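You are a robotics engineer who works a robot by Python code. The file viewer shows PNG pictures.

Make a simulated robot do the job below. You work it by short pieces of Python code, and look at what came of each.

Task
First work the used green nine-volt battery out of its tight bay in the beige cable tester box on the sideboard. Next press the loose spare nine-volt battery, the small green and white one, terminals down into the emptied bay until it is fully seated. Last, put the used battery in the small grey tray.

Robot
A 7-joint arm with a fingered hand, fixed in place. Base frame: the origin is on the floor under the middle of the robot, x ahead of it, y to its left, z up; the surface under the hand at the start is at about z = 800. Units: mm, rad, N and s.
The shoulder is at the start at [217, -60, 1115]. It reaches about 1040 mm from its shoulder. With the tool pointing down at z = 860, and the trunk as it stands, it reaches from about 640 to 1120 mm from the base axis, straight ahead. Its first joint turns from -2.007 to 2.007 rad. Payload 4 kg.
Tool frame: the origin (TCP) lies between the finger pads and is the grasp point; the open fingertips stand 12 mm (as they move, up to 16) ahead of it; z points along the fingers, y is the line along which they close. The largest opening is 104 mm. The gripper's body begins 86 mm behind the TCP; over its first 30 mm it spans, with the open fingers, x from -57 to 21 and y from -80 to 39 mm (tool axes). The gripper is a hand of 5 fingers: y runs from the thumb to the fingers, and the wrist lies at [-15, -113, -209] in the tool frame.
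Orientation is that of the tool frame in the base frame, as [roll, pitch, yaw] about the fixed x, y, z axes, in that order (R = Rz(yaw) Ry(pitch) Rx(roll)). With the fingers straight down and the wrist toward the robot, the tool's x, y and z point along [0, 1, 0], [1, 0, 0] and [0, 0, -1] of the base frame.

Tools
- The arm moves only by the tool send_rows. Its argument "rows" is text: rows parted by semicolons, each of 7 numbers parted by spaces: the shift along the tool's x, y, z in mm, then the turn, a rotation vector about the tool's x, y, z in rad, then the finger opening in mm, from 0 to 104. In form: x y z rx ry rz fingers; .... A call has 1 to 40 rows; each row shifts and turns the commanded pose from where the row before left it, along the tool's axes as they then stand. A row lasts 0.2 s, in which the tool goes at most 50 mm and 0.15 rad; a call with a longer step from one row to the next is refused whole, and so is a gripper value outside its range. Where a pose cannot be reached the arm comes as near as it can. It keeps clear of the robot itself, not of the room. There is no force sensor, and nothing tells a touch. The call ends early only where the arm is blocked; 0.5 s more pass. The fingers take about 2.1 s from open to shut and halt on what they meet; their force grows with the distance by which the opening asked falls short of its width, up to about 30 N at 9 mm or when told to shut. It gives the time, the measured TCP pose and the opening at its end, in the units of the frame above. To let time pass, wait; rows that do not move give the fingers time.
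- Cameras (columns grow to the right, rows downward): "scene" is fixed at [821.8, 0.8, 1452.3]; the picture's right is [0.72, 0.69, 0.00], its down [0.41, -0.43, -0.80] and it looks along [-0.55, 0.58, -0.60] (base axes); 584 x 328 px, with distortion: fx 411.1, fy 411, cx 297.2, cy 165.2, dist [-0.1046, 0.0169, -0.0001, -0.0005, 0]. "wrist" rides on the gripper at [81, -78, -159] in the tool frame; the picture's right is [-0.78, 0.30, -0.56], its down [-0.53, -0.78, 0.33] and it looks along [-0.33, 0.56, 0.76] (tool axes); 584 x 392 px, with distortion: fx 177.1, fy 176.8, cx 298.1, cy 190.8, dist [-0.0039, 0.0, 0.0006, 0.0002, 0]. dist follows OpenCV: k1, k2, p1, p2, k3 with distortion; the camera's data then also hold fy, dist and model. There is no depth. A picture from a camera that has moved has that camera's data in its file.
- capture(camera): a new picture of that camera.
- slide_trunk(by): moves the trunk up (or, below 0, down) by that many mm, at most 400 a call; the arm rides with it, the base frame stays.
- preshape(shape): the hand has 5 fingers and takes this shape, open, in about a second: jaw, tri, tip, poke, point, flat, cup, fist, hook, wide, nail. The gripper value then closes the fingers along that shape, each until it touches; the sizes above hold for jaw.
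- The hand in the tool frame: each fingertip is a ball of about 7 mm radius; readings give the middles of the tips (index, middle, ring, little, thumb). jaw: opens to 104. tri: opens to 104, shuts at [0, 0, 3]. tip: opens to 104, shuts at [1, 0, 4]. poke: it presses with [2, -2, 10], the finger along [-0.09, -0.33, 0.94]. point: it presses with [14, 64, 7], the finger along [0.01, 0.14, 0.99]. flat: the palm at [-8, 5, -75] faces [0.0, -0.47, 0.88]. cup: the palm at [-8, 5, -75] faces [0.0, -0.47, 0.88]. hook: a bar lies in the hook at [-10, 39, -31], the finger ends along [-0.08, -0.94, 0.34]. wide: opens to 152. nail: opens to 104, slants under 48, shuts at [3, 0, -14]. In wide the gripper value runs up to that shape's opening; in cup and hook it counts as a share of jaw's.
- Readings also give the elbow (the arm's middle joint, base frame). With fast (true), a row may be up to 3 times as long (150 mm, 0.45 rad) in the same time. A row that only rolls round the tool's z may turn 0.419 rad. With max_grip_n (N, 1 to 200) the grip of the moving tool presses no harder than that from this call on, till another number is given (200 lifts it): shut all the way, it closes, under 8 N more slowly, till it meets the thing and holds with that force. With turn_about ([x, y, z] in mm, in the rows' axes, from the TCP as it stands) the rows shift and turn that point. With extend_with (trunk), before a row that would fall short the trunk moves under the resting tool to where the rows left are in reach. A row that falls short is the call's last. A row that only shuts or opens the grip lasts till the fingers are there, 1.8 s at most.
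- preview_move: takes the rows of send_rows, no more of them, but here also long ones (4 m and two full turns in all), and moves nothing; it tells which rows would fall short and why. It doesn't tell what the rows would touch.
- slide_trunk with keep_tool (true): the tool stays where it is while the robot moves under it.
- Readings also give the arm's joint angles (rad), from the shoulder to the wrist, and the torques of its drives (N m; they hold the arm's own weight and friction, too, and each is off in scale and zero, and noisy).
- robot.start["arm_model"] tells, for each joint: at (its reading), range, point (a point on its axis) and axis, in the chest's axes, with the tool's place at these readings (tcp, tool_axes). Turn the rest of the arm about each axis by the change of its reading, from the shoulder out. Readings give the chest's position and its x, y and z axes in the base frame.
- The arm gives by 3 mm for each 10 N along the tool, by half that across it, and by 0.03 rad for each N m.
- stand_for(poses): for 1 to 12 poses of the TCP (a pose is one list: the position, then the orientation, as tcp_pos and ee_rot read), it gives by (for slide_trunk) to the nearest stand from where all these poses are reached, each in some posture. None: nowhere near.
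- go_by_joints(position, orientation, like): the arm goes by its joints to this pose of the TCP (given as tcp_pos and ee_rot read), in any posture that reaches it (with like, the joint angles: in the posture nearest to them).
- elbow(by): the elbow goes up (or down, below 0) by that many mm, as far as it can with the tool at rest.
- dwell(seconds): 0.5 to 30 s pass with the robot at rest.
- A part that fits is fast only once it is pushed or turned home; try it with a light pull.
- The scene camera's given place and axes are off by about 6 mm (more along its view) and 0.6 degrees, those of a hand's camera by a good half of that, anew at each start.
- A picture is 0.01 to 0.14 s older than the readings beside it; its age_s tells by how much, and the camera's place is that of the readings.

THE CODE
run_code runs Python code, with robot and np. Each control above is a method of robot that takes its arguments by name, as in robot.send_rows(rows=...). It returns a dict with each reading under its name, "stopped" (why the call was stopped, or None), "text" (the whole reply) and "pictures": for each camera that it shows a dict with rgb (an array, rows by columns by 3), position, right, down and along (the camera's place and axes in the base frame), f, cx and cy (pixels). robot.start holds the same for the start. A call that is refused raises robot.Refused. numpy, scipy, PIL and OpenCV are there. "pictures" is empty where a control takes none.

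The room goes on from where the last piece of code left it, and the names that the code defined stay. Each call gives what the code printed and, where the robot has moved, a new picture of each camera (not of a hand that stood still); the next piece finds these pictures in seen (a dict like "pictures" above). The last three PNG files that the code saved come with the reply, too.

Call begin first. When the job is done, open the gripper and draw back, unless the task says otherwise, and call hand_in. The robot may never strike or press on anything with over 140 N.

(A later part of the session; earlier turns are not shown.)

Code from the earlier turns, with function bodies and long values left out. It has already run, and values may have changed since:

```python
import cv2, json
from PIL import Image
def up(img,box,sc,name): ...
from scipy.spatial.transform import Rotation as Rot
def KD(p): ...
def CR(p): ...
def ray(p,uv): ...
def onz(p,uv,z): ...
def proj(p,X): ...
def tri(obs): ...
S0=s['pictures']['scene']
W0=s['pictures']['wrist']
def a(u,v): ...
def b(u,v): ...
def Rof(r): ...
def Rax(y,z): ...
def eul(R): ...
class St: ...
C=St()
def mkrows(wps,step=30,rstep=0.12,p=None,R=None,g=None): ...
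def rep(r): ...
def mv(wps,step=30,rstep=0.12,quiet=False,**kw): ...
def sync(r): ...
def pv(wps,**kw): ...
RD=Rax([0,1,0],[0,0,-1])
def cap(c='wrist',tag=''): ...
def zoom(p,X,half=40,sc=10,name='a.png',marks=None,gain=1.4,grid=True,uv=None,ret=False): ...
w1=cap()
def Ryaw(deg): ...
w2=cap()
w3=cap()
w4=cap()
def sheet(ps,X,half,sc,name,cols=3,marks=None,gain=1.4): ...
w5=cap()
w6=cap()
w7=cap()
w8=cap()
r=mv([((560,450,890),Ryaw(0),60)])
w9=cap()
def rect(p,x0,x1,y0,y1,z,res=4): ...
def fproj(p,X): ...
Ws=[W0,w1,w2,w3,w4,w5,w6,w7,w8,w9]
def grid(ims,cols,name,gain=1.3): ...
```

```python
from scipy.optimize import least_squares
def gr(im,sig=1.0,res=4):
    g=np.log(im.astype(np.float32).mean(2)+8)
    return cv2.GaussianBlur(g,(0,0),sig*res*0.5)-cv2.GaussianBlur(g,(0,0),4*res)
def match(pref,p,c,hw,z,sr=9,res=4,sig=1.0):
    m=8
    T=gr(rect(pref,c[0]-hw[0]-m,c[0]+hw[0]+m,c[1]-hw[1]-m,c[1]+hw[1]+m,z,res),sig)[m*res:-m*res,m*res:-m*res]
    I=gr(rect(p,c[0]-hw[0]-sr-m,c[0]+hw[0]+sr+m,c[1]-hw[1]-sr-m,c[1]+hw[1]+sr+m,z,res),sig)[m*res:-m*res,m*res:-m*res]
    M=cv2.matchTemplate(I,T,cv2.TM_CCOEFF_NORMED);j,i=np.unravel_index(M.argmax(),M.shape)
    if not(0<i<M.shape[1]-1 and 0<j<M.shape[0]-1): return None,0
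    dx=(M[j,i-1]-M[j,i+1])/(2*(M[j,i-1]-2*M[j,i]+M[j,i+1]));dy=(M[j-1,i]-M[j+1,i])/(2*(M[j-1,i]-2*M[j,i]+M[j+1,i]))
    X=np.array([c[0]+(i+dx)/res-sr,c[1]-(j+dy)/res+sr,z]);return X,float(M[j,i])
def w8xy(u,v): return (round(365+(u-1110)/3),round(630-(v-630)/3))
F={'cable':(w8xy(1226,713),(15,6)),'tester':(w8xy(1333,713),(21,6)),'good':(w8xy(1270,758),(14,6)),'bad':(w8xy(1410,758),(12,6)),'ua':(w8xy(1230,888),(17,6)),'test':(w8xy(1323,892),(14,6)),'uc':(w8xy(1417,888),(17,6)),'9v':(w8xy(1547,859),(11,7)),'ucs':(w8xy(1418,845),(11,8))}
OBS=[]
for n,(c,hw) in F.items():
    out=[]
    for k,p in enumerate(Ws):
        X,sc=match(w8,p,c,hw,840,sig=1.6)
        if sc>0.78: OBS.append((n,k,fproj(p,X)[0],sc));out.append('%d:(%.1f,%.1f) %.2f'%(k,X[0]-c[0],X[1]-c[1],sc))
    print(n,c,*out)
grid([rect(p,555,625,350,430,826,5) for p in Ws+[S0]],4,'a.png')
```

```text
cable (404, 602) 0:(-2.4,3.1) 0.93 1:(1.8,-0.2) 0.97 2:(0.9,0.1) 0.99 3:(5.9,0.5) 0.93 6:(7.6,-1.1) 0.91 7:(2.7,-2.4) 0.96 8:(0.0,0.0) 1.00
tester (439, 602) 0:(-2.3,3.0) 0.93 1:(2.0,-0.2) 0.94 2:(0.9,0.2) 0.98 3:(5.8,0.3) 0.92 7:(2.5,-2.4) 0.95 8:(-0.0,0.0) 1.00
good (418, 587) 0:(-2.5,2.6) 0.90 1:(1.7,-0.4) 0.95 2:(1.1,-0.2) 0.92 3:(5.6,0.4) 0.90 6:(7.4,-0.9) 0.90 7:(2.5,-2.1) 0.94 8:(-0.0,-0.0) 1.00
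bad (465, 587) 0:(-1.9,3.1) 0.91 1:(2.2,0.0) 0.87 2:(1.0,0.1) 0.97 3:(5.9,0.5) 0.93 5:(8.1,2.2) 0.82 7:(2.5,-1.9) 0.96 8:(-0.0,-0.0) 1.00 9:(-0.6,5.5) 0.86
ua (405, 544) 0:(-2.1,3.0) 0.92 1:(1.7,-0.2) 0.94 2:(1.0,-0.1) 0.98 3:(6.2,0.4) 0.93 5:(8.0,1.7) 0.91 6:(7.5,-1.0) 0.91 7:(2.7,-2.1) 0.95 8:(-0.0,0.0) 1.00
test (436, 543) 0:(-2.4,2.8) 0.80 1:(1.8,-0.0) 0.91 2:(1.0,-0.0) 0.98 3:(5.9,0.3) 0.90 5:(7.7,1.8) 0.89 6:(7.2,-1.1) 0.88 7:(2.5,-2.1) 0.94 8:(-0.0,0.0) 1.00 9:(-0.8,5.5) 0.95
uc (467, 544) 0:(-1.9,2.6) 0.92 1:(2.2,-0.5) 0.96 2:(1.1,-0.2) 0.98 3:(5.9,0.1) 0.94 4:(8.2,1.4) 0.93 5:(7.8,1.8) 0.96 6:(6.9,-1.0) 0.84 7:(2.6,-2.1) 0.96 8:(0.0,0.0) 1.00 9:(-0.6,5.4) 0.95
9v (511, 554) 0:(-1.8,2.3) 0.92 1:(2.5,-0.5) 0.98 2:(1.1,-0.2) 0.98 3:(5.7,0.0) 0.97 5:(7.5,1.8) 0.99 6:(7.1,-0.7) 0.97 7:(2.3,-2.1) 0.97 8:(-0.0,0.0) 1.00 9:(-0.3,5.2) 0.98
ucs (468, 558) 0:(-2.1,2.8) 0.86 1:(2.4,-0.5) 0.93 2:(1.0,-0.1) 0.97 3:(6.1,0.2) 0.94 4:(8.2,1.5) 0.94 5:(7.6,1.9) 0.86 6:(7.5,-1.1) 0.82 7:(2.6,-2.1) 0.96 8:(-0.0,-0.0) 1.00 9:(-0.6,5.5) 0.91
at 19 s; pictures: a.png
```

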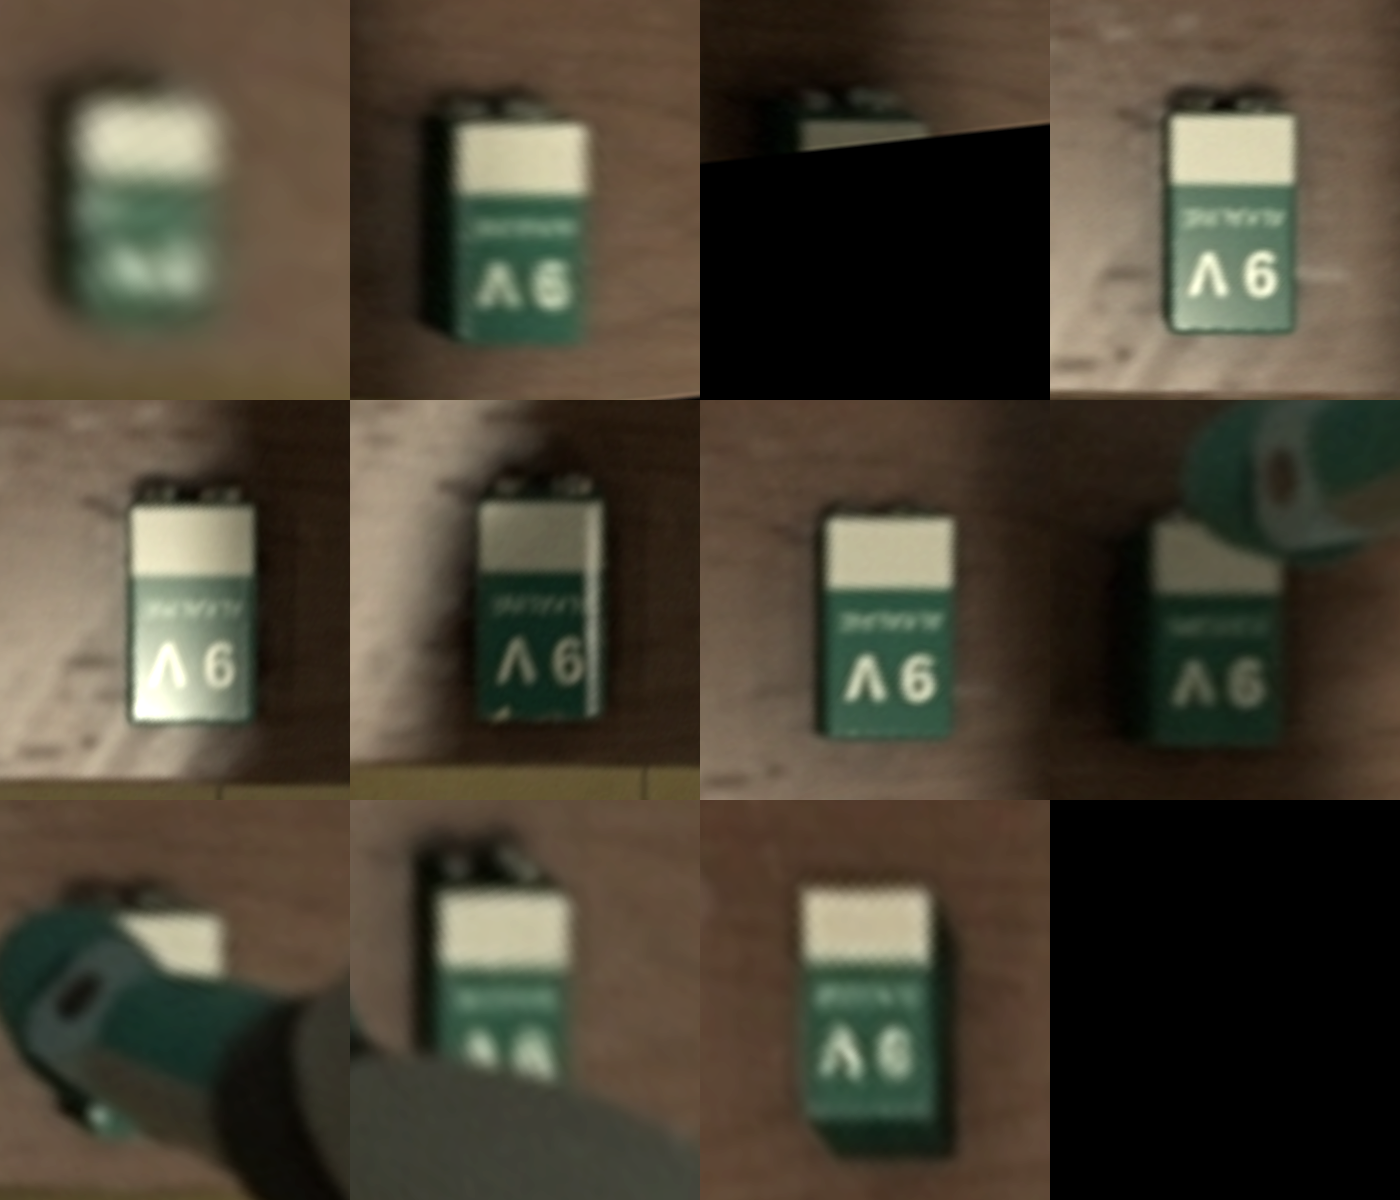

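```python
F2={'sw':((591.6,400.2),(15,10),[0,1,3,4,6,9]),'s9':((591.8,375),(10.5,7),[1,3,4,6,7])}
for n,(c,hw,ks) in F2.items():
    out=[]
    for k in ks:
        X,sc=match(w3,Ws[k],c,hw,826,sr=12,sig=1.3)
        if sc>0.7: OBS.append((n,k,fproj(Ws[k],X)[0],sc));out.append('%d:(%.1f,%.1f) %.2f'%(k,X[0]-c[0],X[1]-c[1],sc))
    print(n,c,*out)
def corr(p,m,d=None):
    q=dict(p);A=CR(p)
    q['position']=np.array(p['position'])+A.T@m[:3]+(0 if d is None else d[:3])
    B=(A.T@Rot.from_rotvec(m[3:6]).as_matrix())
    if d is not None: B=Rot.from_rotvec(d[3:6]).as_matrix()@B
    q['right'],q['down'],q['along']=B.T;return q
names=list(F)+list(F2)
def BA(Ws,OBS):
    nW=len(Ws)
    def un(x): return x[:6],x[6:8],x[8:8+2*len(names)].reshape(-1,2),x[8+2*len(names):].reshape(-1,6)
    def res(x):
        m,zs,xy,D=un(x);Q=[corr(p,m,D[k]) for k,p in enumerate(Ws)];o=[]
        for n,k,uv,sc in OBS:
            i=names.index(n);o+=list((fproj(Q[k],np.r_[xy[i],zs[0 if n in F else 1]])[0]-uv)/0.25)
        return np.r_[o,m[:3]/3,m[3:]/0.006,(D[:,:3]/0.3).ravel(),(D[:,3:]/0.0012).ravel()]
    x0=np.r_[np.zeros(6),840,826,np.array([F[n][0] if n in F else F2[n][0] for n in names]).ravel(),np.zeros(6*nW)]
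    o=least_squares(res,x0,loss='soft_l1',x_scale='jac');m,zs,xy,D=un(o.x)
    sd=np.sqrt(np.diag(np.linalg.inv(o.jac.T@o.jac)))
    print('mount',m,'sd',sd[:6]);print('z',zs,sd[6:8],'rms',np.sqrt(np.mean(o.fun[:2*len(OBS)]**2))*.25);print(dict(zip(names,xy.round(1).tolist())),sd[8:10]);print(D*[1,1,1,1e3,1e3,1e3])
    return m,zs,xy,D
M,zs,xy,D=BA(Ws,OBS)
```

```text
sw (591.6, 400.2) 0:(-8.0,2.5) 0.79 1:(-3.2,-1.8) 0.78 3:(0.0,0.0) 1.00 4:(2.2,1.8) 0.90 6:(1.3,-0.8) 0.93 9:(-6.2,4.5) 0.80
s9 (591.8, 375) 1:(-1.9,-2.1) 0.93 3:(0.0,0.0) 1.00 4:(1.9,1.9) 0.85 6:(1.5,-0.8) 0.96 7:(-2.8,-1.7) 0.94
mount [ 2.083 -0.691  2.266  0.009 -0.004 -0.005] sd [2.272 1.416 3.043 0.002 0.002 0.004]
z [837.276 824.077] [4.054 4.081] rms 0.10319902439760478
{'cable': [405.0, 606.0], 'tester': [440.4, 606.3], 'good': [419.3, 590.8], 'bad': [467.0, 591.3], 'ua': [406.6, 547.2], 'test': [437.9, 546.5], 'uc': [469.4, 547.6], '9v': [513.8, 558.1], 'ucs': [470.3, 561.9], 'sw': [590.6, 403.2], 's9': [591.1, 377.9]} [0.651 0.616]
[[-0.097  0.061  0.044  0.318  0.481  0.17 ]
 [-0.068 -0.12  -0.462 -0.777  0.67   0.726]
 [ 0.178 -0.102 -0.018 -0.464 -0.707 -0.227]
 [ 0.035 -0.194 -0.011 -0.945 -0.244  0.191]
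 [-0.007 -0.013  0.294  0.198  0.289 -0.246]
 [ 0.028  0.279  0.089  1.55   0.157 -0.542]
 [-0.36  -0.06   0.051 -0.011  2.193  0.596]
 [ 0.135  0.114 -0.021  0.33  -0.414 -0.349]
 [-0.045  0.474  0.029  1.307  0.22  -0.103]
 [ 0.108 -0.227 -0.126 -0.616 -0.309  0.127]]
at 19 s; pictures: none, as the robot has not moved
```

```python
r=mv([((540,460,960),Ryaw(0),60)])
ims=[]
for sh in ('tip','tri'):
    r=robot.preshape(shape=sh);print(sh,r['gripper_width'],r['fingertips'])
    for g in (45,26,16):
        r=mv([(None,None,g)],quiet=True);print(sh,g,r['gripper_width'],r['fingertips'])
        if g==26:
            ims.append(zoom(cap(),None,(90,80),4,None,uv=(340,220),ret=True));ims.append(zoom(cap('scene'),C.p+[0,0,30],(60,53),6,None,ret=True));ims[-1]=cv2.resize(ims[-1],ims[-2].shape[1::-1])
    r=mv([(None,None,60)],quiet=True)
grid(ims,2,'a.png',1)
```

```text
t 20.7 pos [536.6, 460.9, 960.9] err [-3.4  0.9  0.9] rerr [-0.003  0.003 -0.002] w 59.5 stop None
tip 102.7 [[-0.4, 57.6, 2.3], [-9.2, -4.2, -45.2], [-24.6, -6.6, -53.1], [-37.1, -8.2, -56.8], [0.1, -60.1, 1.7]]
tip 45 44.6 [[1.3, 30.6, 3.9], [-9.8, -2.6, -46.9], [-25.0, -7.2, -54.6], [-36.4, -8.0, -61.3], [0.3, -29.7, 3.0]]
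tip 26 23.8 [[-0.3, 20.4, 4.1], [-8.1, -4.3, -46.8], [-25.0, -7.2, -54.6], [-37.0, -8.3, -61.7], [0.1, -19.7, 3.3]]
tip 16 16.4 [[0.7, 14.1, 3.0], [-9.6, -3.6, -46.8], [-25.0, -7.2, -54.6], [-36.4, -8.1, -62.0], [0.1, -15.7, 2.0]]
tri 94.3 [[9.2, 56.7, 2.9], [-8.9, 53.2, 4.0], [-25.0, -7.2, -54.6], [-36.5, -8.3, -60.3], [0.3, -59.6, 1.8]]
tri 45 45.2 [[8.9, 29.1, 4.2], [-8.6, 30.2, 4.6], [-25.0, -7.2, -54.6], [-35.5, -8.0, -62.3], [0.4, -31.1, 2.5]]
tri 26 26.1 [[9.5, 20.7, 4.4], [-9.3, 19.0, 3.8], [-25.0, -7.2, -54.6], [-35.5, -8.0, -62.3], [0.4, -20.0, 3.1]]
tri 16 15.7 [[7.3, 15.3, 3.5], [-9.3, 14.5, 4.6], [-25.2, -7.0, -55.3], [-35.5, -8.0, -62.3], [0.2, -16.3, 2.5]]
at 35 s; pictures: scene, wrist, a.png
```

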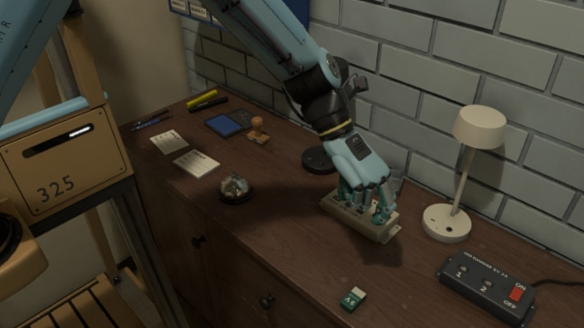

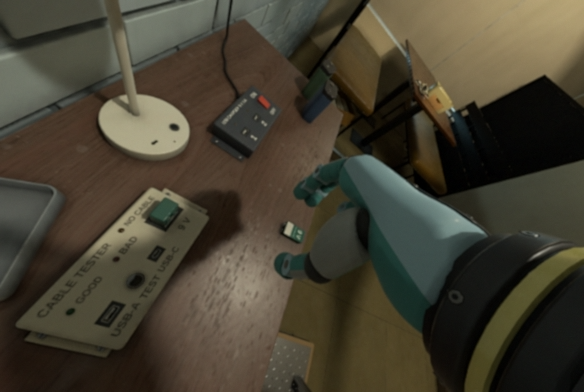

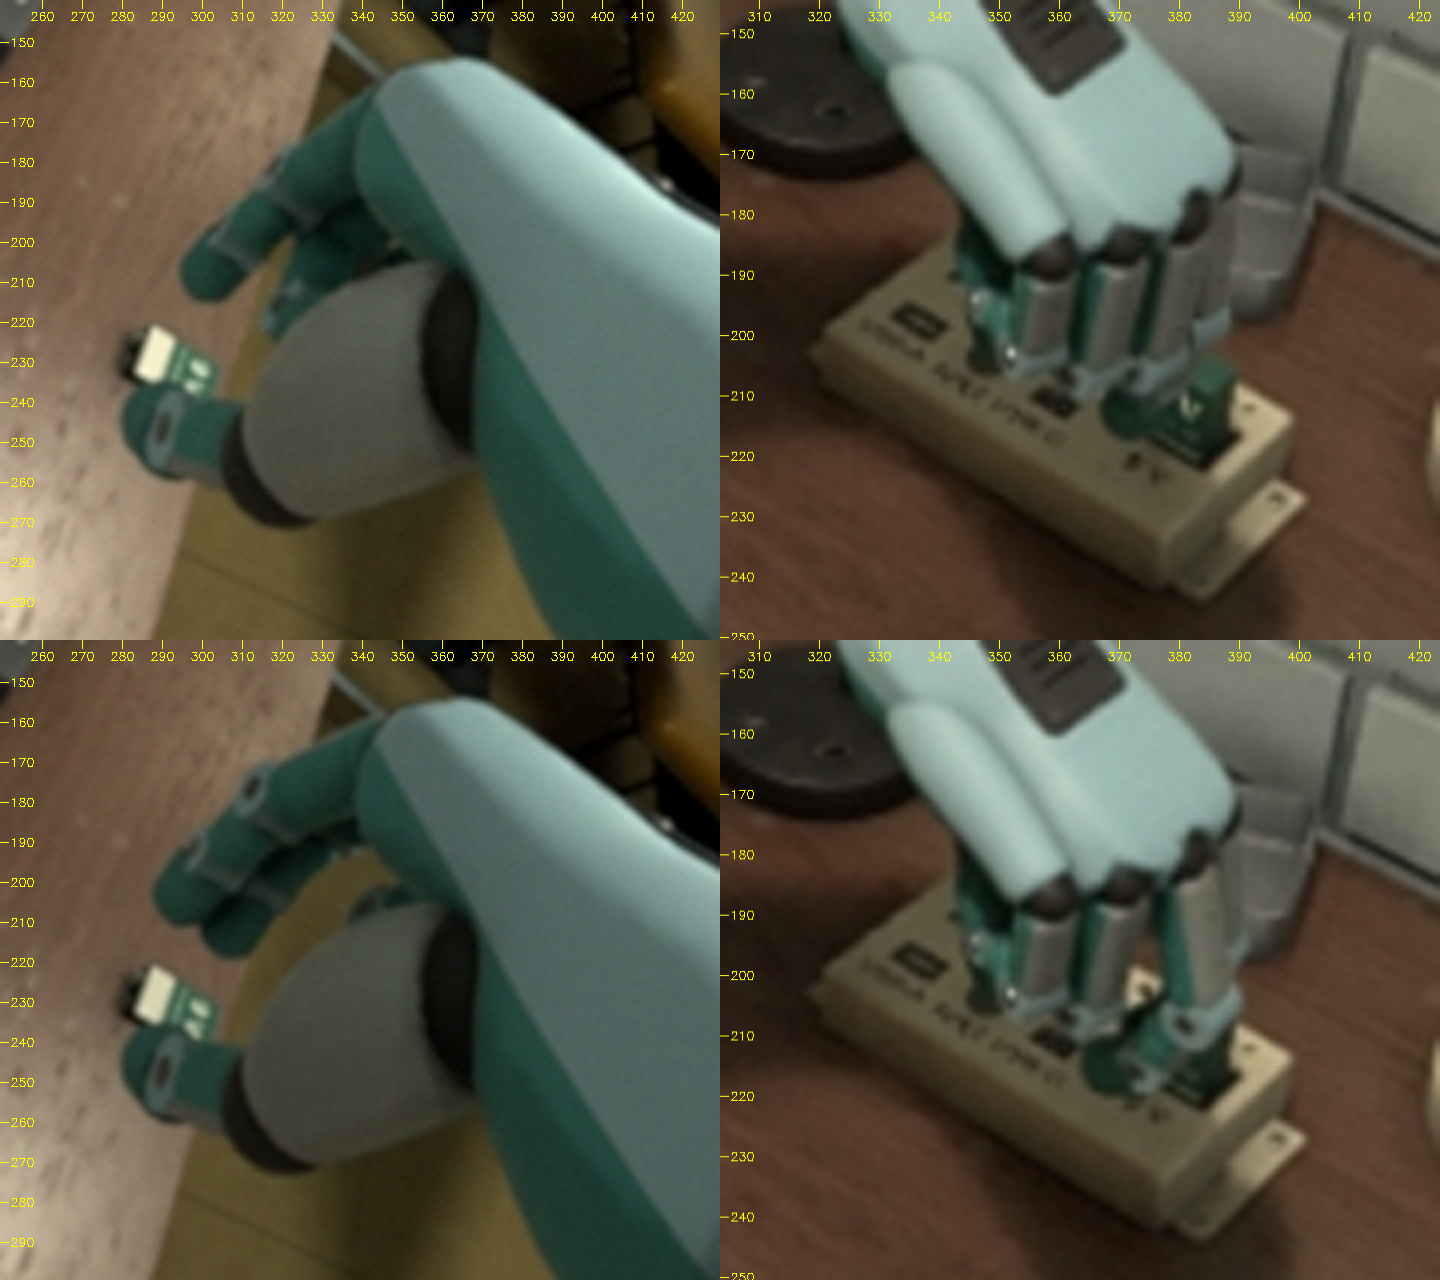

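```python
def RT(deg,tilt):  # tool y along heading deg; tool z leans toward +y (wall) by tilt
    return Rot.from_euler('x',tilt,degrees=True).as_matrix()@Ryaw(deg)
print(RT(0,45))
pv([((590,380,900),RT(0,45),None),((590,380,820),None,None)])
pv([((510,560,950),RT(0,45),None),((510,586,860),None,None)])
pv([((540,460,960),RT(90,45),None),((540,460,960),RT(180,45),None),((510,586,900),None,None),((510,586,860),None,None)])
pv([((540,460,960),RT(90,45),None),((540,460,960),RT(180,45),None),((590,380,900),None,None),((590,380,820),None,None)])
```

```text
[[ 0.     1.     0.   ]
 [ 0.707  0.     0.707]
 [ 0.707  0.    -0.707]]
every row is in reach
fingertips at the last pose, as now bent (base frame): [[625.0, 388.0, 824.0], [625.0, 377.0, 813.0], [581.0, 323.0, 843.0], [580.0, 311.0, 839.0], [550.0, 382.0, 819.0]]
every row is in reach
fingertips at the last pose, as now bent (base frame): [[545.0, 594.0, 864.0], [545.0, 583.0, 853.0], [501.0, 529.0, 882.0], [500.0, 517.0, 879.0], [470.0, 588.0, 859.0]]
every row is in reach
fingertips at the last pose, as now bent (base frame): [[471.0, 583.0, 853.0], [471.0, 594.0, 864.0], [515.0, 565.0, 918.0], [516.0, 568.0, 930.0], [546.0, 588.0, 859.0]]
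every row is in reach
fingertips at the last pose, as now bent (base frame): [[551.0, 377.0, 813.0], [551.0, 388.0, 824.0], [595.0, 359.0, 878.0], [596.0, 362.0, 890.0], [626.0, 382.0, 819.0]]
at 35 s; pictures: scene, wrist
```

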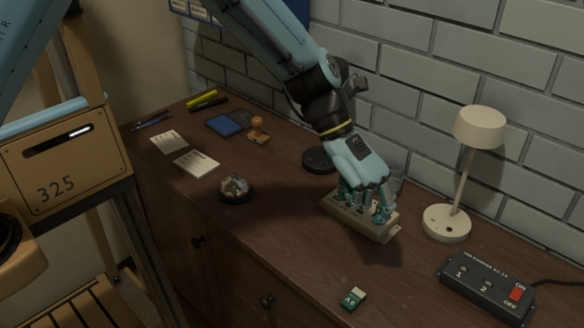

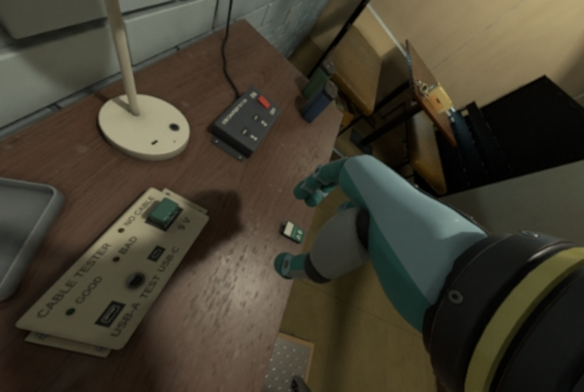

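```python
r=mv([((540,500,960),RT(0,45),60),((540,560,920),None,None)]);w10=cap();s10=cap('scene');print(r['joint angles'],r['elbow'])
r=mv([((570,500,900),RT(0,45),60)]);w11=cap()
r=mv([((540,500,940),RT(90,35),60),((540,580,915),None,None)]);w12=cap();print(r['joint angles'],r['elbow'])
grid([w10['rgb'],s10['rgb'][np.minimum(np.arange(392),327)],w11['rgb'],w12['rgb']],2,'a.png',1.2)
```

```text
t 37.0 pos [537.4, 561.9, 920.2] err [-2.6  1.9  0.2] rerr [-0.004  0.002 -0.005] w 59.3 stop None
[-1.044, 0.773, 0.138, 1.976, 0.642, -0.665, 0.642] [376.1, 223.6, 1389.9]
t 38.3 pos [565.8, 501.5, 901.0] err [-4.2  1.5  1. ] rerr [-0.004  0.002 -0.005] w 59.3 stop None
t 42.2 pos [536.4, 579.7, 916.2] err [-3.6 -0.3  1.2] rerr [-0.001  0.003  0.003] w 59.3 stop None
[-0.916, 0.888, -0.017, 1.84, -0.813, -0.956, 0.326] [432.3, 222.1, 1350.4]
at 42 s; pictures: scene, wrist, a.png
```

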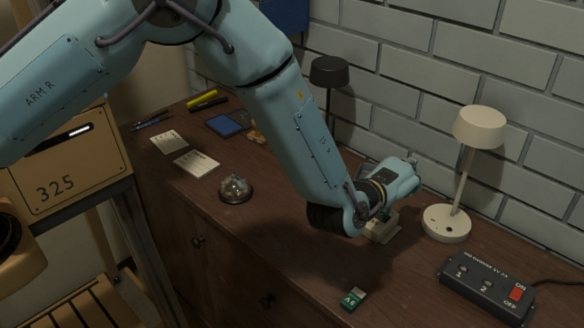

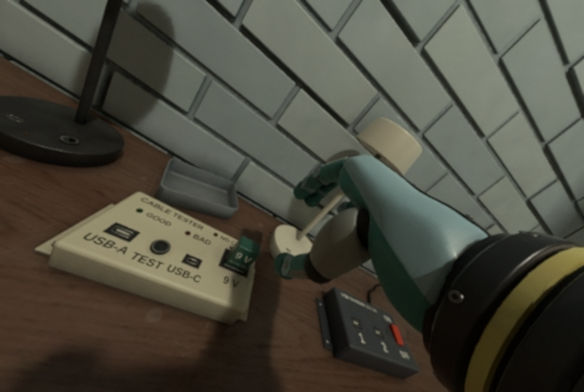

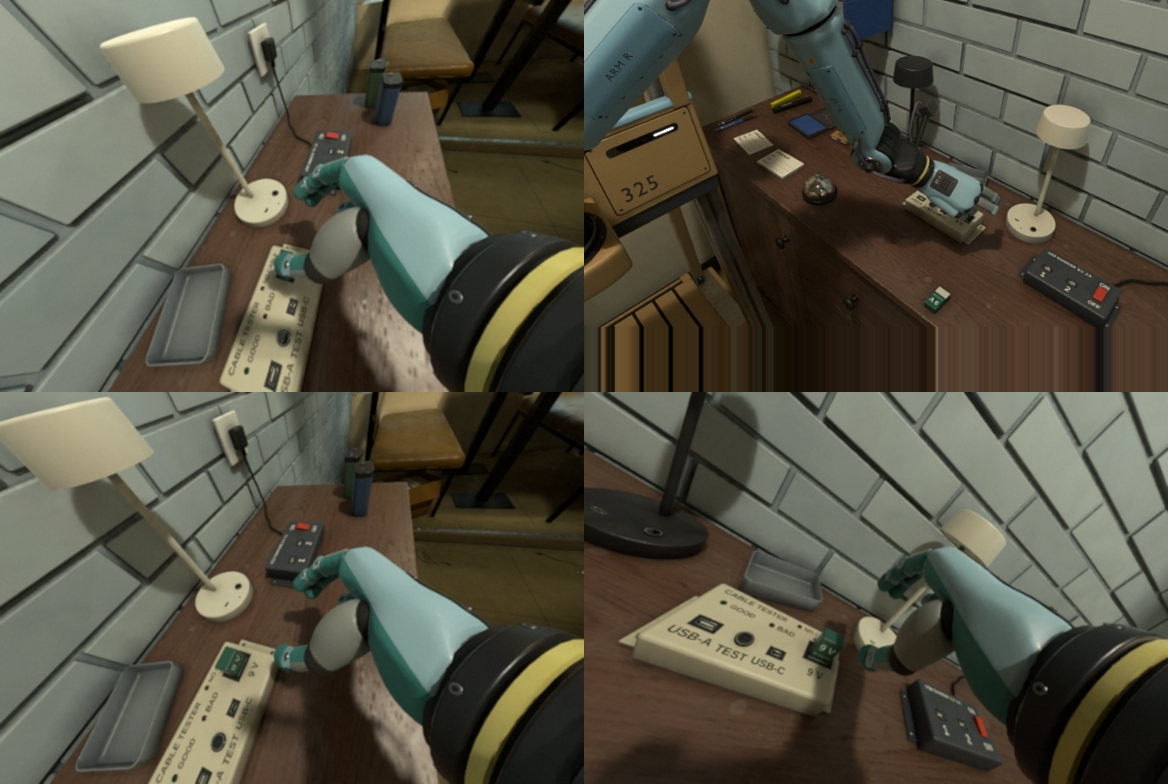

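```python
r=mv([((500,560,940),RT(90,35),60),((480,560,940),RT(180,45),60),((480,600,910),None,None)]);w13=cap();print(r['joint angles'],r['elbow'])
r=mv([((480,500,930),RT(180,20),60)]);w14=cap();print(r['joint angles'],r['elbow'])
Ws=Ws[:10]+[w10,w11,w12,w13,w14]
r8=corr(w8,M,D[8]);Z0=zs[0]
OBS=[o for o in OBS if o[1]<10]
for n,(c0,hw) in F.items():
    out=[];c=xy[names.index(n)]
    for k in range(10,15):
        q=corr(Ws[k],M)
        X,sc=match(r8,q,c,hw,Z0,sig=1.6)
        if sc>0.8: OBS.append((n,k,fproj(q,X)[0],sc));out.append('%d:(%.1f,%.1f) %.2f'%(k,X[0]-c[0],X[1]-c[1],sc))
    print(n,*out)
M,zs,xy,D=BA(Ws,OBS)
grid([w13['rgb'],w14['rgb']],2,'a.png',1.2)
```

```text
t 46.4 pos [476.9, 599.6, 910.8] err [-3.1 -0.4  0.8] rerr [-0.003  0.001 -0.   ] w 59.3 stop None
[-1.082, 0.953, -0.208, 1.496, -1.77, -1.162, -0.229] [397.0, 259.1, 1328.8]
t 47.7 pos [479.3, 500.6, 931.1] err [-0.7  0.6  1.1] rerr [ 0.001  0.004 -0.003] w 59.3 stop None
[-1.175, 0.85, -0.374, 1.559, -2.096, -1.279, 0.18] [363.5, 253.0, 1363.5]
cable 10:(2.1,-4.7) 0.99 12:(1.8,-3.4) 0.98 13:(3.3,-7.2) 0.84 14:(-0.0,-4.1) 0.88
tester 10:(1.7,-4.8) 0.92 11:(2.9,-5.7) 0.98 12:(1.4,-3.6) 0.97 13:(3.2,-7.2) 0.87
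good 10:(1.8,-4.8) 0.97 11:(3.2,-5.5) 0.97 12:(1.5,-3.2) 0.98 14:(-0.7,-3.5) 0.85
bad 10:(1.2,-4.9) 0.91 11:(2.4,-5.4) 0.99 12:(1.1,-3.2) 0.98 13:(2.6,-6.5) 0.96
ua 12:(1.6,-2.7) 0.98 13:(3.8,-6.0) 0.94 14:(-0.6,-3.4) 0.89
test 10:(1.5,-4.5) 0.94 11:(2.6,-4.8) 0.97 12:(1.2,-2.8) 0.97 13:(3.0,-6.1) 0.95 14:(-0.6,-3.3) 0.88
uc 10:(1.4,-4.6) 0.95 11:(2.5,-5.3) 0.95 12:(0.9,-3.0) 0.98 13:(2.5,-6.0) 0.98 14:(-0.4,-3.4) 0.94
9v 11:(1.9,-5.3) 0.99 12:(0.3,-3.3) 0.86 13:(1.8,-6.4) 0.97 14:(-1.0,-3.5) 0.99
ucs 10:(1.5,-4.7) 0.95 11:(2.4,-5.1) 0.99 12:(0.9,-3.1) 0.95 13:(2.7,-6.3) 0.95 14:(-0.7,-3.5) 0.93
mount [-0.678  0.811  6.396  0.004 -0.004  0.001] sd [0.5   0.431 0.521 0.001 0.002 0.002]
z [830.969 817.943] [0.667 0.943] rms 0.1113119076352651
{'cable': [405.5, 606.9], 'tester': [441.1, 606.9], 'good': [419.8, 591.6], 'bad': [467.6, 591.8], 'ua': [406.8, 548.0], 'test': [438.2, 547.0], 'uc': [469.8, 547.9], '9v': [514.4, 558.0], 'ucs': [470.8, 562.2], 'sw': [590.5, 402.4], 's9': [590.8, 376.9]} [0.432 0.461]
[[-0.008  0.128  0.09   0.892 -0.303  0.267]
 [ 0.     0.058 -0.39   0.19   0.351  0.938]
 [ 0.397  0.053 -0.022  0.112 -1.36  -0.512]
 [ 0.041 -0.296 -0.028 -1.343 -0.198  0.196]
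 [-0.087 -0.106  0.256 -0.184  0.622 -0.2  ]
 [ 0.056  0.205  0.072  1.069  0.059 -0.602]
 [-0.38  -0.135  0.052 -0.243  3.272  0.569]
 [ 0.031  0.021 -0.064 -0.087 -0.056 -0.043]
 [ 0.019  0.377 -0.076  0.605 -0.073 -0.229]
 [ 0.426 -0.409 -0.209 -1.093 -1.096  0.037]
 [ 0.018  0.147 -0.015  0.517 -0.11   0.004]
 [-0.453 -0.062  0.051 -0.102  1.688  0.673]
 [-0.118 -0.884  0.051 -0.581 -0.082  1.12 ]
 [-0.249  0.073  0.035  0.205  0.226  0.215]
 [ 0.361  0.2    0.074  1.222 -0.743 -1.631]]
at 48 s; pictures: scene, wrist, a.png
```

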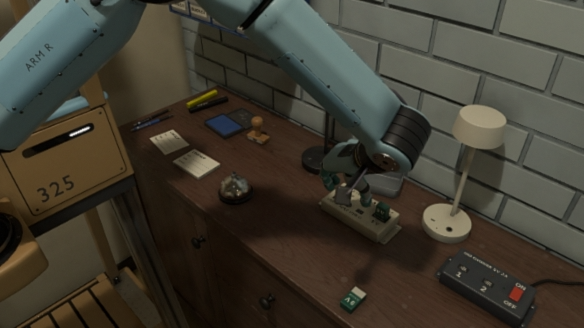

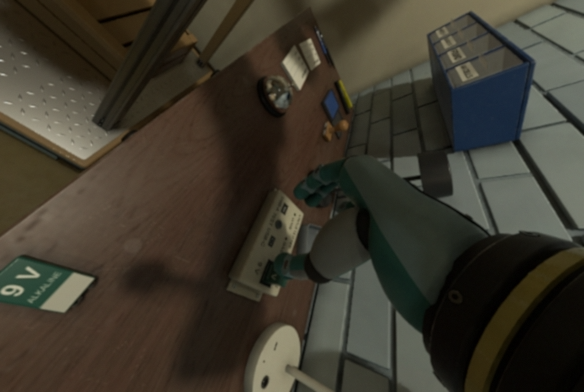

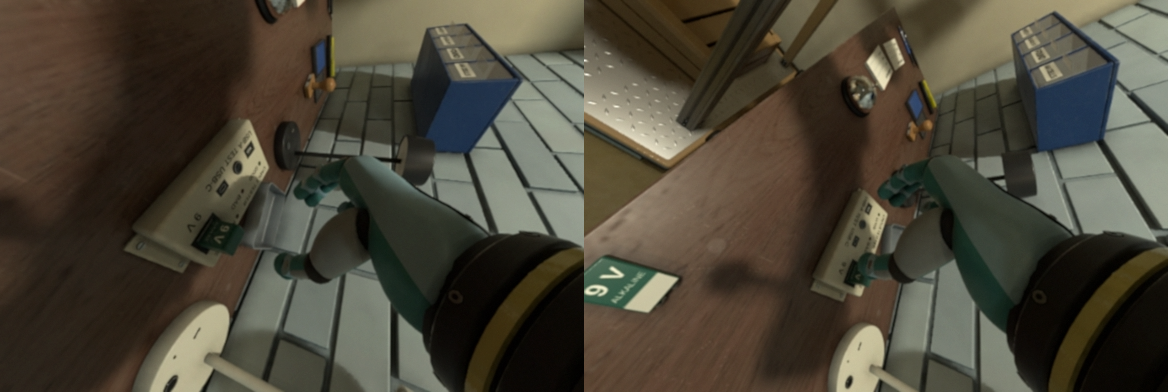

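```python
Q=[corr(p,M,D[k]) for k,p in enumerate(Ws)]
def rectg(p,x0,x1,y0,y1,z,res,marks=None):
    im=rect(p,x0,x1,y0,y1,z,res);im=np.clip(im*1.3,0,255).astype(np.uint8)
    for x in range(int(np.ceil(x0/10))*10,int(x1),10):
        u=int((x-x0)*res);cv2.line(im,(u,0),(u,10),(255,0,255),1);cv2.putText(im,str(x),(u-12,22),0,.4,(255,0,255),1)
    for y in range(int(np.ceil(y0/10))*10,int(y1),10):
        v=int((y1-y)*res);cv2.line(im,(0,v),(10,v),(255,0,255),1);cv2.putText(im,str(y),(12,v+4),0,.4,(255,0,255),1)
    if marks is not None:
        for m in marks:
            q=np.array([[(a[0]-x0)*res,(y1-a[1])*res] for a in m]);cv2.polylines(im,[np.round(q*16).astype(np.int32)],False,(255,0,0),1,cv2.LINE_AA,4)
    return im
grid([rectg(Q[k],485,545,555,615,831,9) for k in (9,11,8,2,3,13)],3,'a.png',1)
def boxlines(c,size,R=np.eye(3)):
    h=np.array(size)/2;P=lambda *s:np.array(c)+R@(h*np.array(s))
    L=[[P(-1,-1,z),P(1,-1,z),P(1,1,z),P(-1,1,z),P(-1,-1,z)] for z in (-1,1)]
    return L+[[P(x,y,-1),P(x,y,1)] for x in(-1,1) for y in(-1,1)]
sheet([Q[k] for k in (9,11,8,12,7,13)],(513,583,845),(30,30),9,'b.png',marks=boxlines((513,583.5,846),(26.5,17.5,30)))
```

```text
at 48 s; pictures: a.png, b.png
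```

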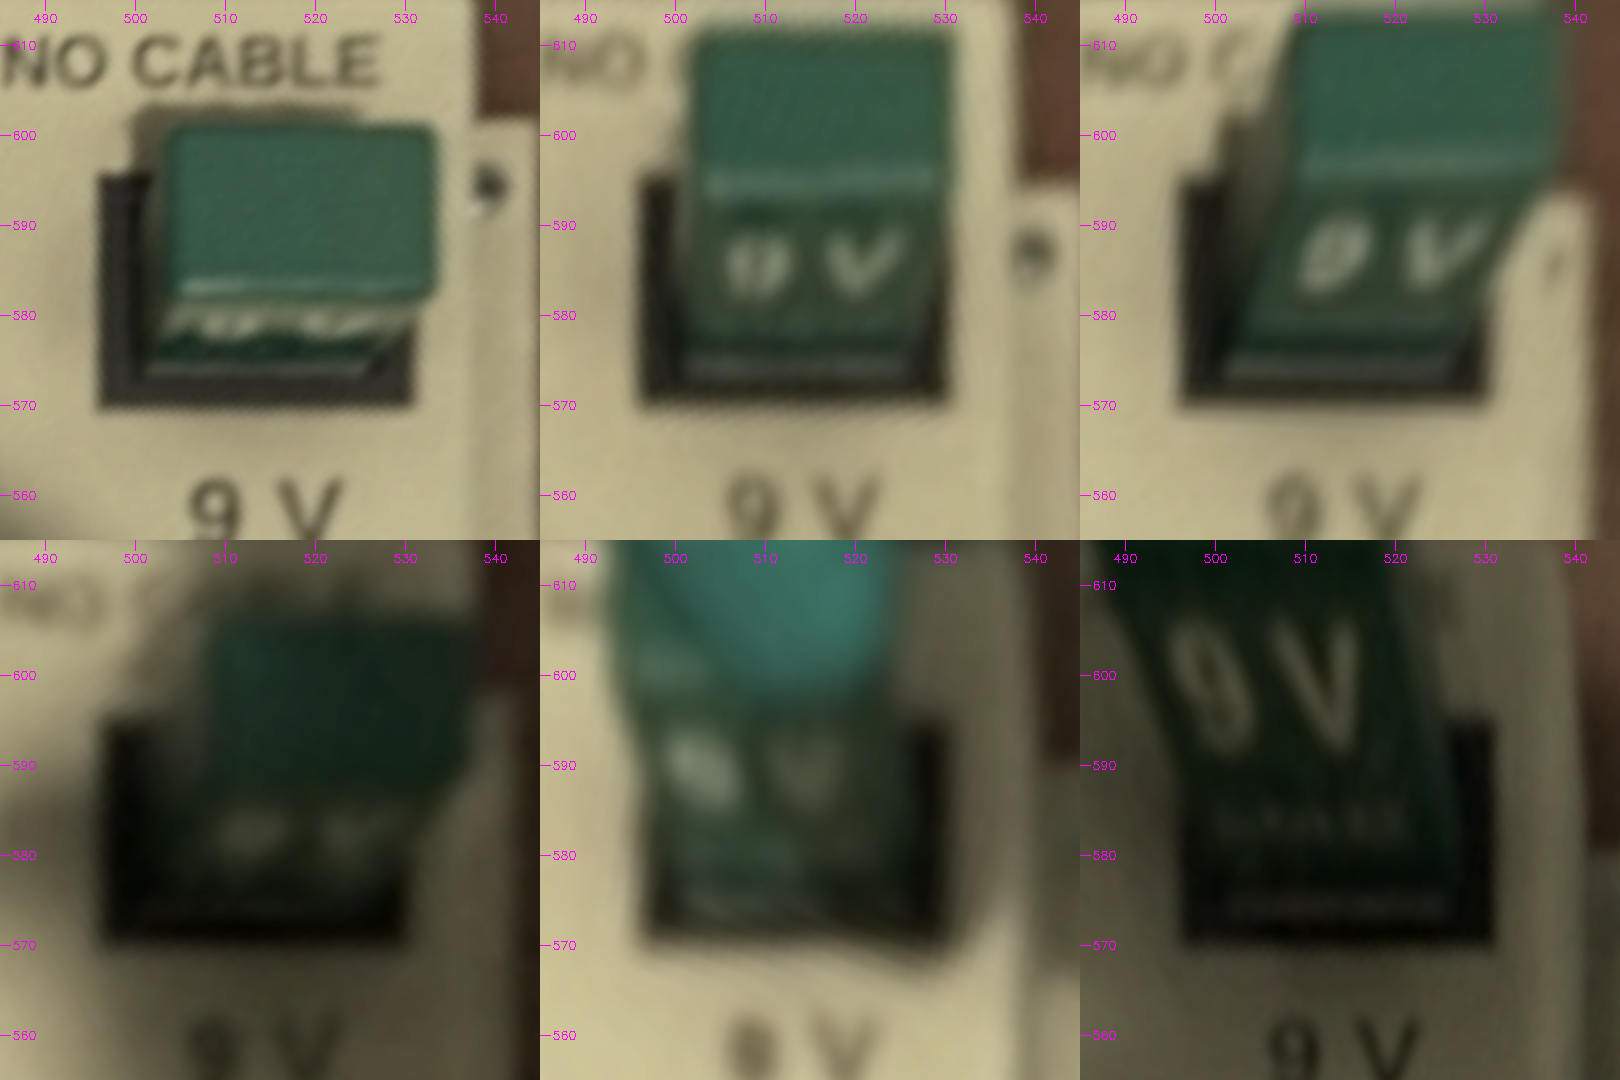

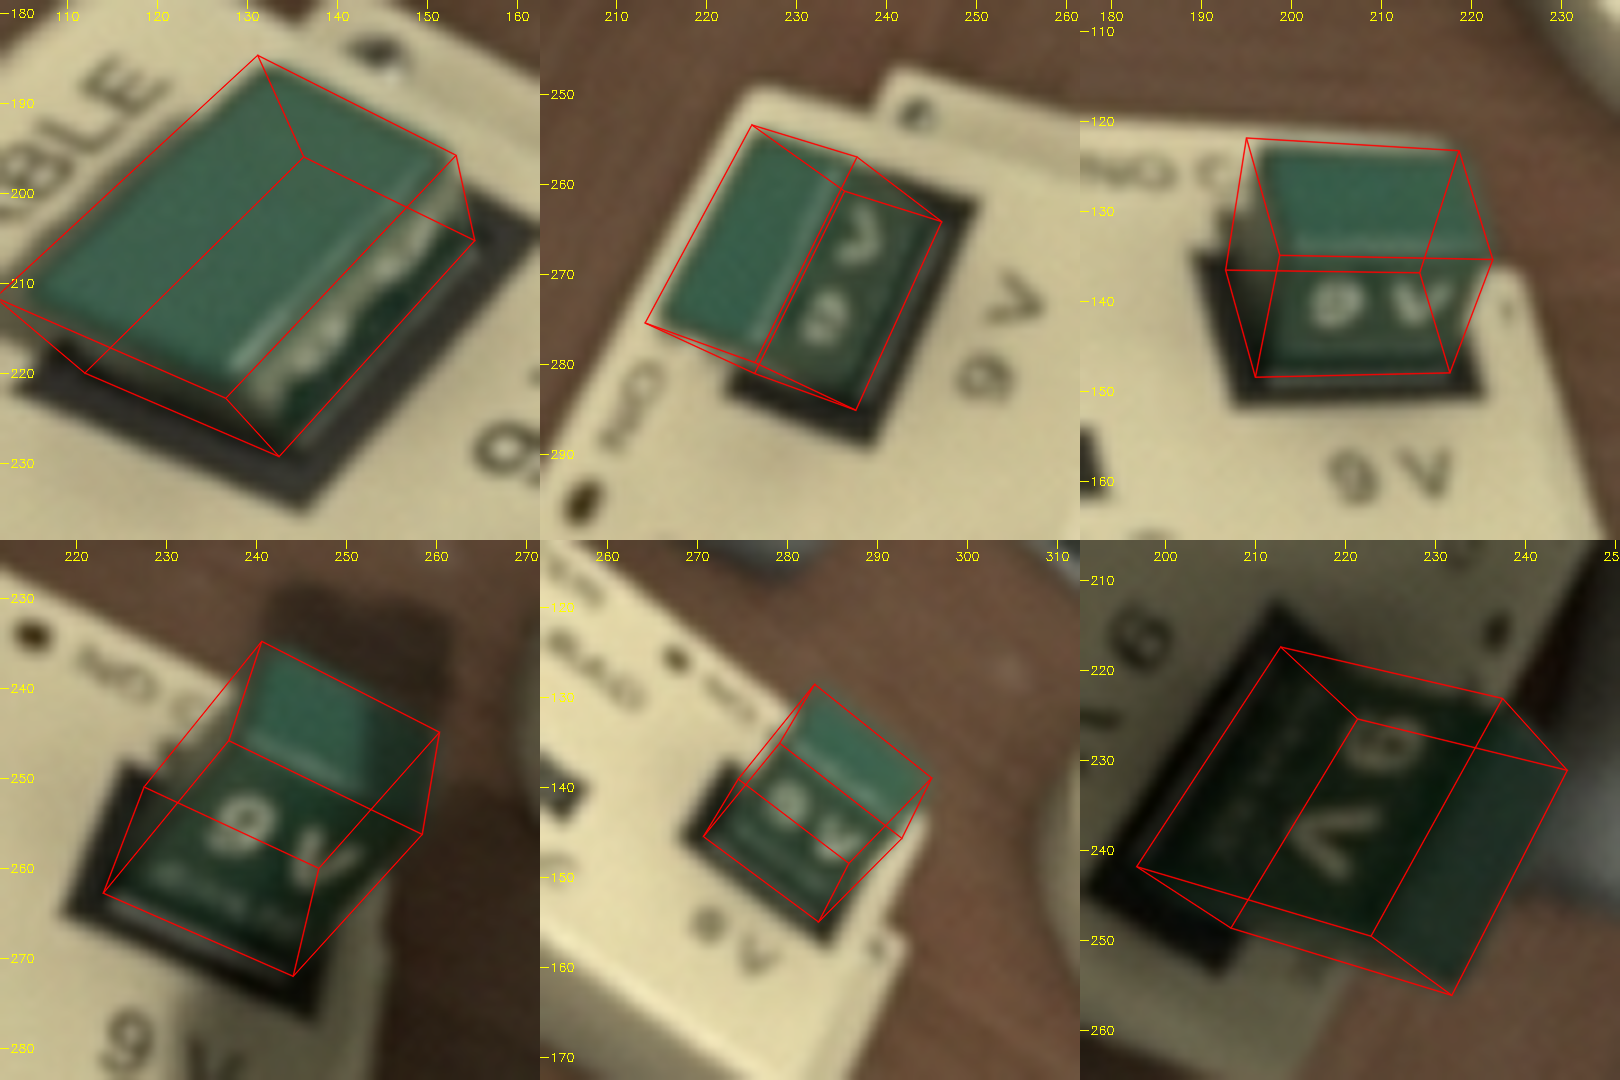

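```python
BAY=np.array([513.4,582.7,831.])
def servo(P,R,g=None,n=2,tol=0.5,step=30,**kw):
    P=np.array(P,float)
    r=mv([(P,R,g)],step=step,quiet=True,**kw)
    for i in range(n):
        e=P-np.array(r['tcp_pos']);er=np.linalg.norm(Rot.from_matrix(Rof(r)@R.T).as_rotvec())
        if np.linalg.norm(e)<tol and er<0.004: break
        if np.linalg.norm(e)>8: print('big error');break
        sync(r);r=mv([(P,R,None,2)],quiet=True,**kw)
    rep(r);return r
def cw(tag=''): return corr(cap('wrist',tag),M)
mv([((500,520,950),RT(135,10),60),((513,560,930),RD,None)])
r=servo((513.4,582.7,885),RD,44);print(r['text'])
p=cw();zoom(p,(513,583,860),50,9,'a.png',marks=boxlines((513.4,582.7,846),(26,17,30)))
```

```text
t 51.0 pos [510.6, 560.9, 931.6] err [-2.4  0.9  1.6] rerr [ 0.005 -0.    -0.004] w 59.3 stop None
t 53.6 pos [513.6, 583.5, 885.8] err [0.2 0.8 0.8] rerr [-0.001  0.001  0.002] w 43.5 stop None
t: 53.6
tcp_pos: [513.6, 583.5, 885.8]
ee_rot: [-3.141, -0.001, -3.14]
gripper_width: 43.5
shape: tri
fingertips: [[8.1, 28.5, 4.1], [-8.5, 28.6, 3.7], [-25.2, -7.3, -54.4], [-36.5, -7.8, -62.4], [-0.3, -30.0, 2.7]]
joint angles: [-1.37, 0.92, -0.499, 1.609, -1.541, -0.621, 1.365]
joint torques: [-0.88, -21.01, -4.12, -5.9, 0.26, -0.06, 0.0]
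elbow: [307.8, 288.1, 1341.4]
joints allow a turn about the tool's z of: [0.524, -1.92]
trunk travel left (down, up): [-650.0, 260.0]
chest position: [217.6, 0.6, 1114.1]
chest axes: [[1.0, 0.0, -0.0007], [0.0, 1.0, -0.0009], [0.0007, 0.0009, 1.0]]
a.png origin 235 178 scale 9
at 54 s; pictures: scene, wrist, a.png
```

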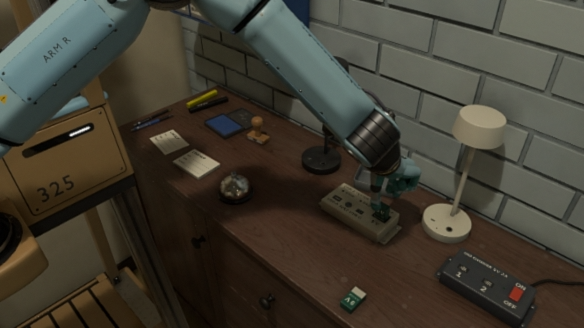

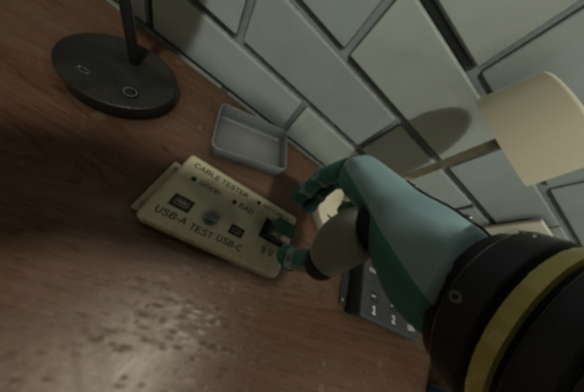

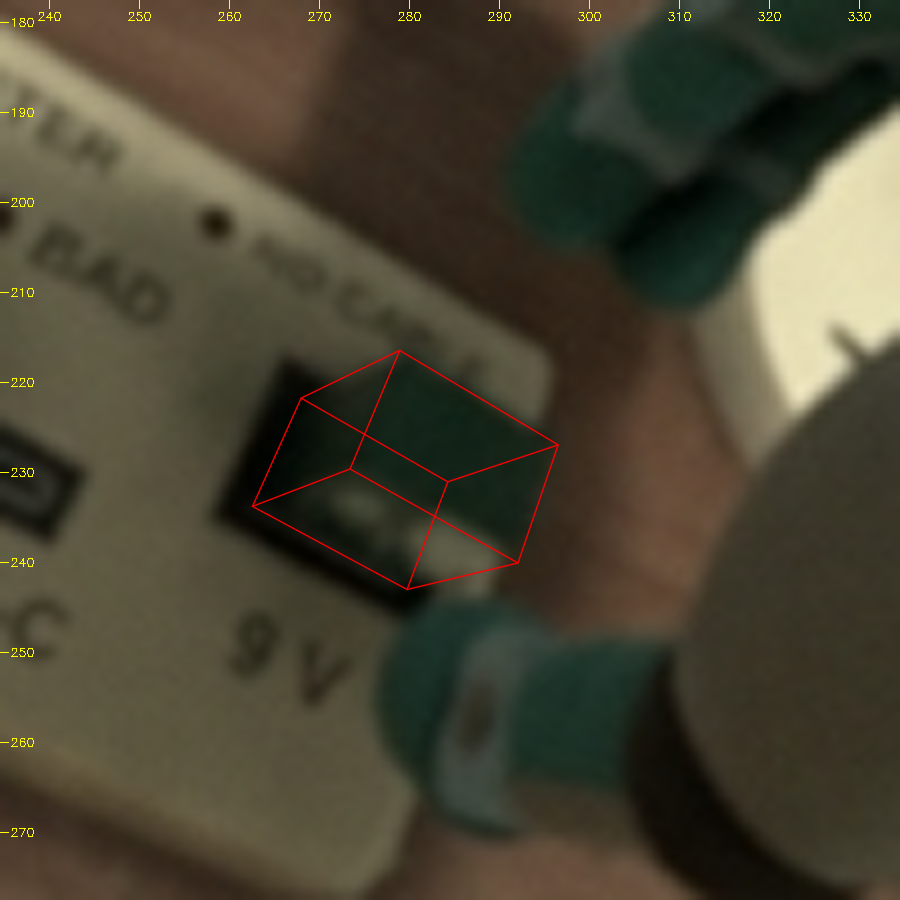

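```python
def tipsW(r): return np.array(r['tcp_pos'])+np.array(r['fingertips'])@Rof(r).T
def circ(p,c,rad=7):
    d=c-p['position'];d/=np.linalg.norm(d);u=np.cross(d,[0,0,1.]);u/=np.linalg.norm(u);v=np.cross(d,u)
    return [c+rad*(u*np.cos(t)+v*np.sin(t)) for t in np.linspace(0,2*np.pi,25)]
r=servo((513.4,582.7,848),RD,44,step=12)
p=cw();pseat=p;i1=zoom(p,(513,583,850),40,9,None,marks=boxlines((513.4,582.7,846),(26,17,30))+[circ(p,t) for t in tipsW(r)[[0,1,4]]],ret=True,gain=2)
tq0=r['joint torques'];print(tq0)
r=mv([(None,None,22)]);r=mv([(None,None,0)]);r=mv([(None,None,0,3)]);print(r['text'])
p=cw();i2=zoom(p,(513,583,850),40,9,None,ret=True,gain=2);grid([i1,i2],2,'a.png',1)
```

```text
t 56.4 pos [514.3, 582.4, 848.4] err [ 0.9 -0.3  0.4] rerr [ 0.004 -0.001  0.005] w 43.5 stop None
[-0.66, -21.19, -3.73, -5.38, 0.41, -0.24, -0.1]
t 58.0 pos [514.2, 582.4, 848.3] err [ 0.8 -0.3  0.3] rerr [ 0.004 -0.001  0.005] w 22.2 stop None
t 59.4 pos [518.0, 581.1, 847.0] err [ 4.6 -1.6 -1. ] rerr [ 0.004 -0.004 -0.005] w 10.4 stop None
t 60.3 pos [519.1, 580.2, 847.0] err [ 5.7 -2.5 -1. ] rerr [ 0.003 -0.008 -0.01 ] w 7.9 stop None
t: 60.3
tcp_pos: [519.1, 580.2, 847.0]
ee_rot: [3.139, 0.008, 3.132]
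gripper_width: 7.9
shape: tri
fingertips: [[11.3, 15.4, 4.5], [-10.4, 4.5, 0.7], [-25.2, -5.5, -65.3], [-37.1, -6.7, -69.2], [4.0, -9.7, 1.8]]
joint angles: [-1.342, 0.976, -0.463, 1.606, -1.436, -0.593, 1.255]
joint torques: [-6.43, -22.06, 0.72, -5.28, 0.28, -2.26, 0.08]
elbow: [320.8, 297.4, 1320.7]
joints allow a turn about the tool's z of: [2.967, -1.92]
trunk travel left (down, up): [-650.0, 260.0]
chest position: [218.1, 0.6, 1114.1]
chest axes: [[1.0, 0.0, -0.0011], [0.0, 1.0, -0.0009], [0.0011, 0.0009, 1.0]]
at 60 s; pictures: scene, wrist, a.png
```

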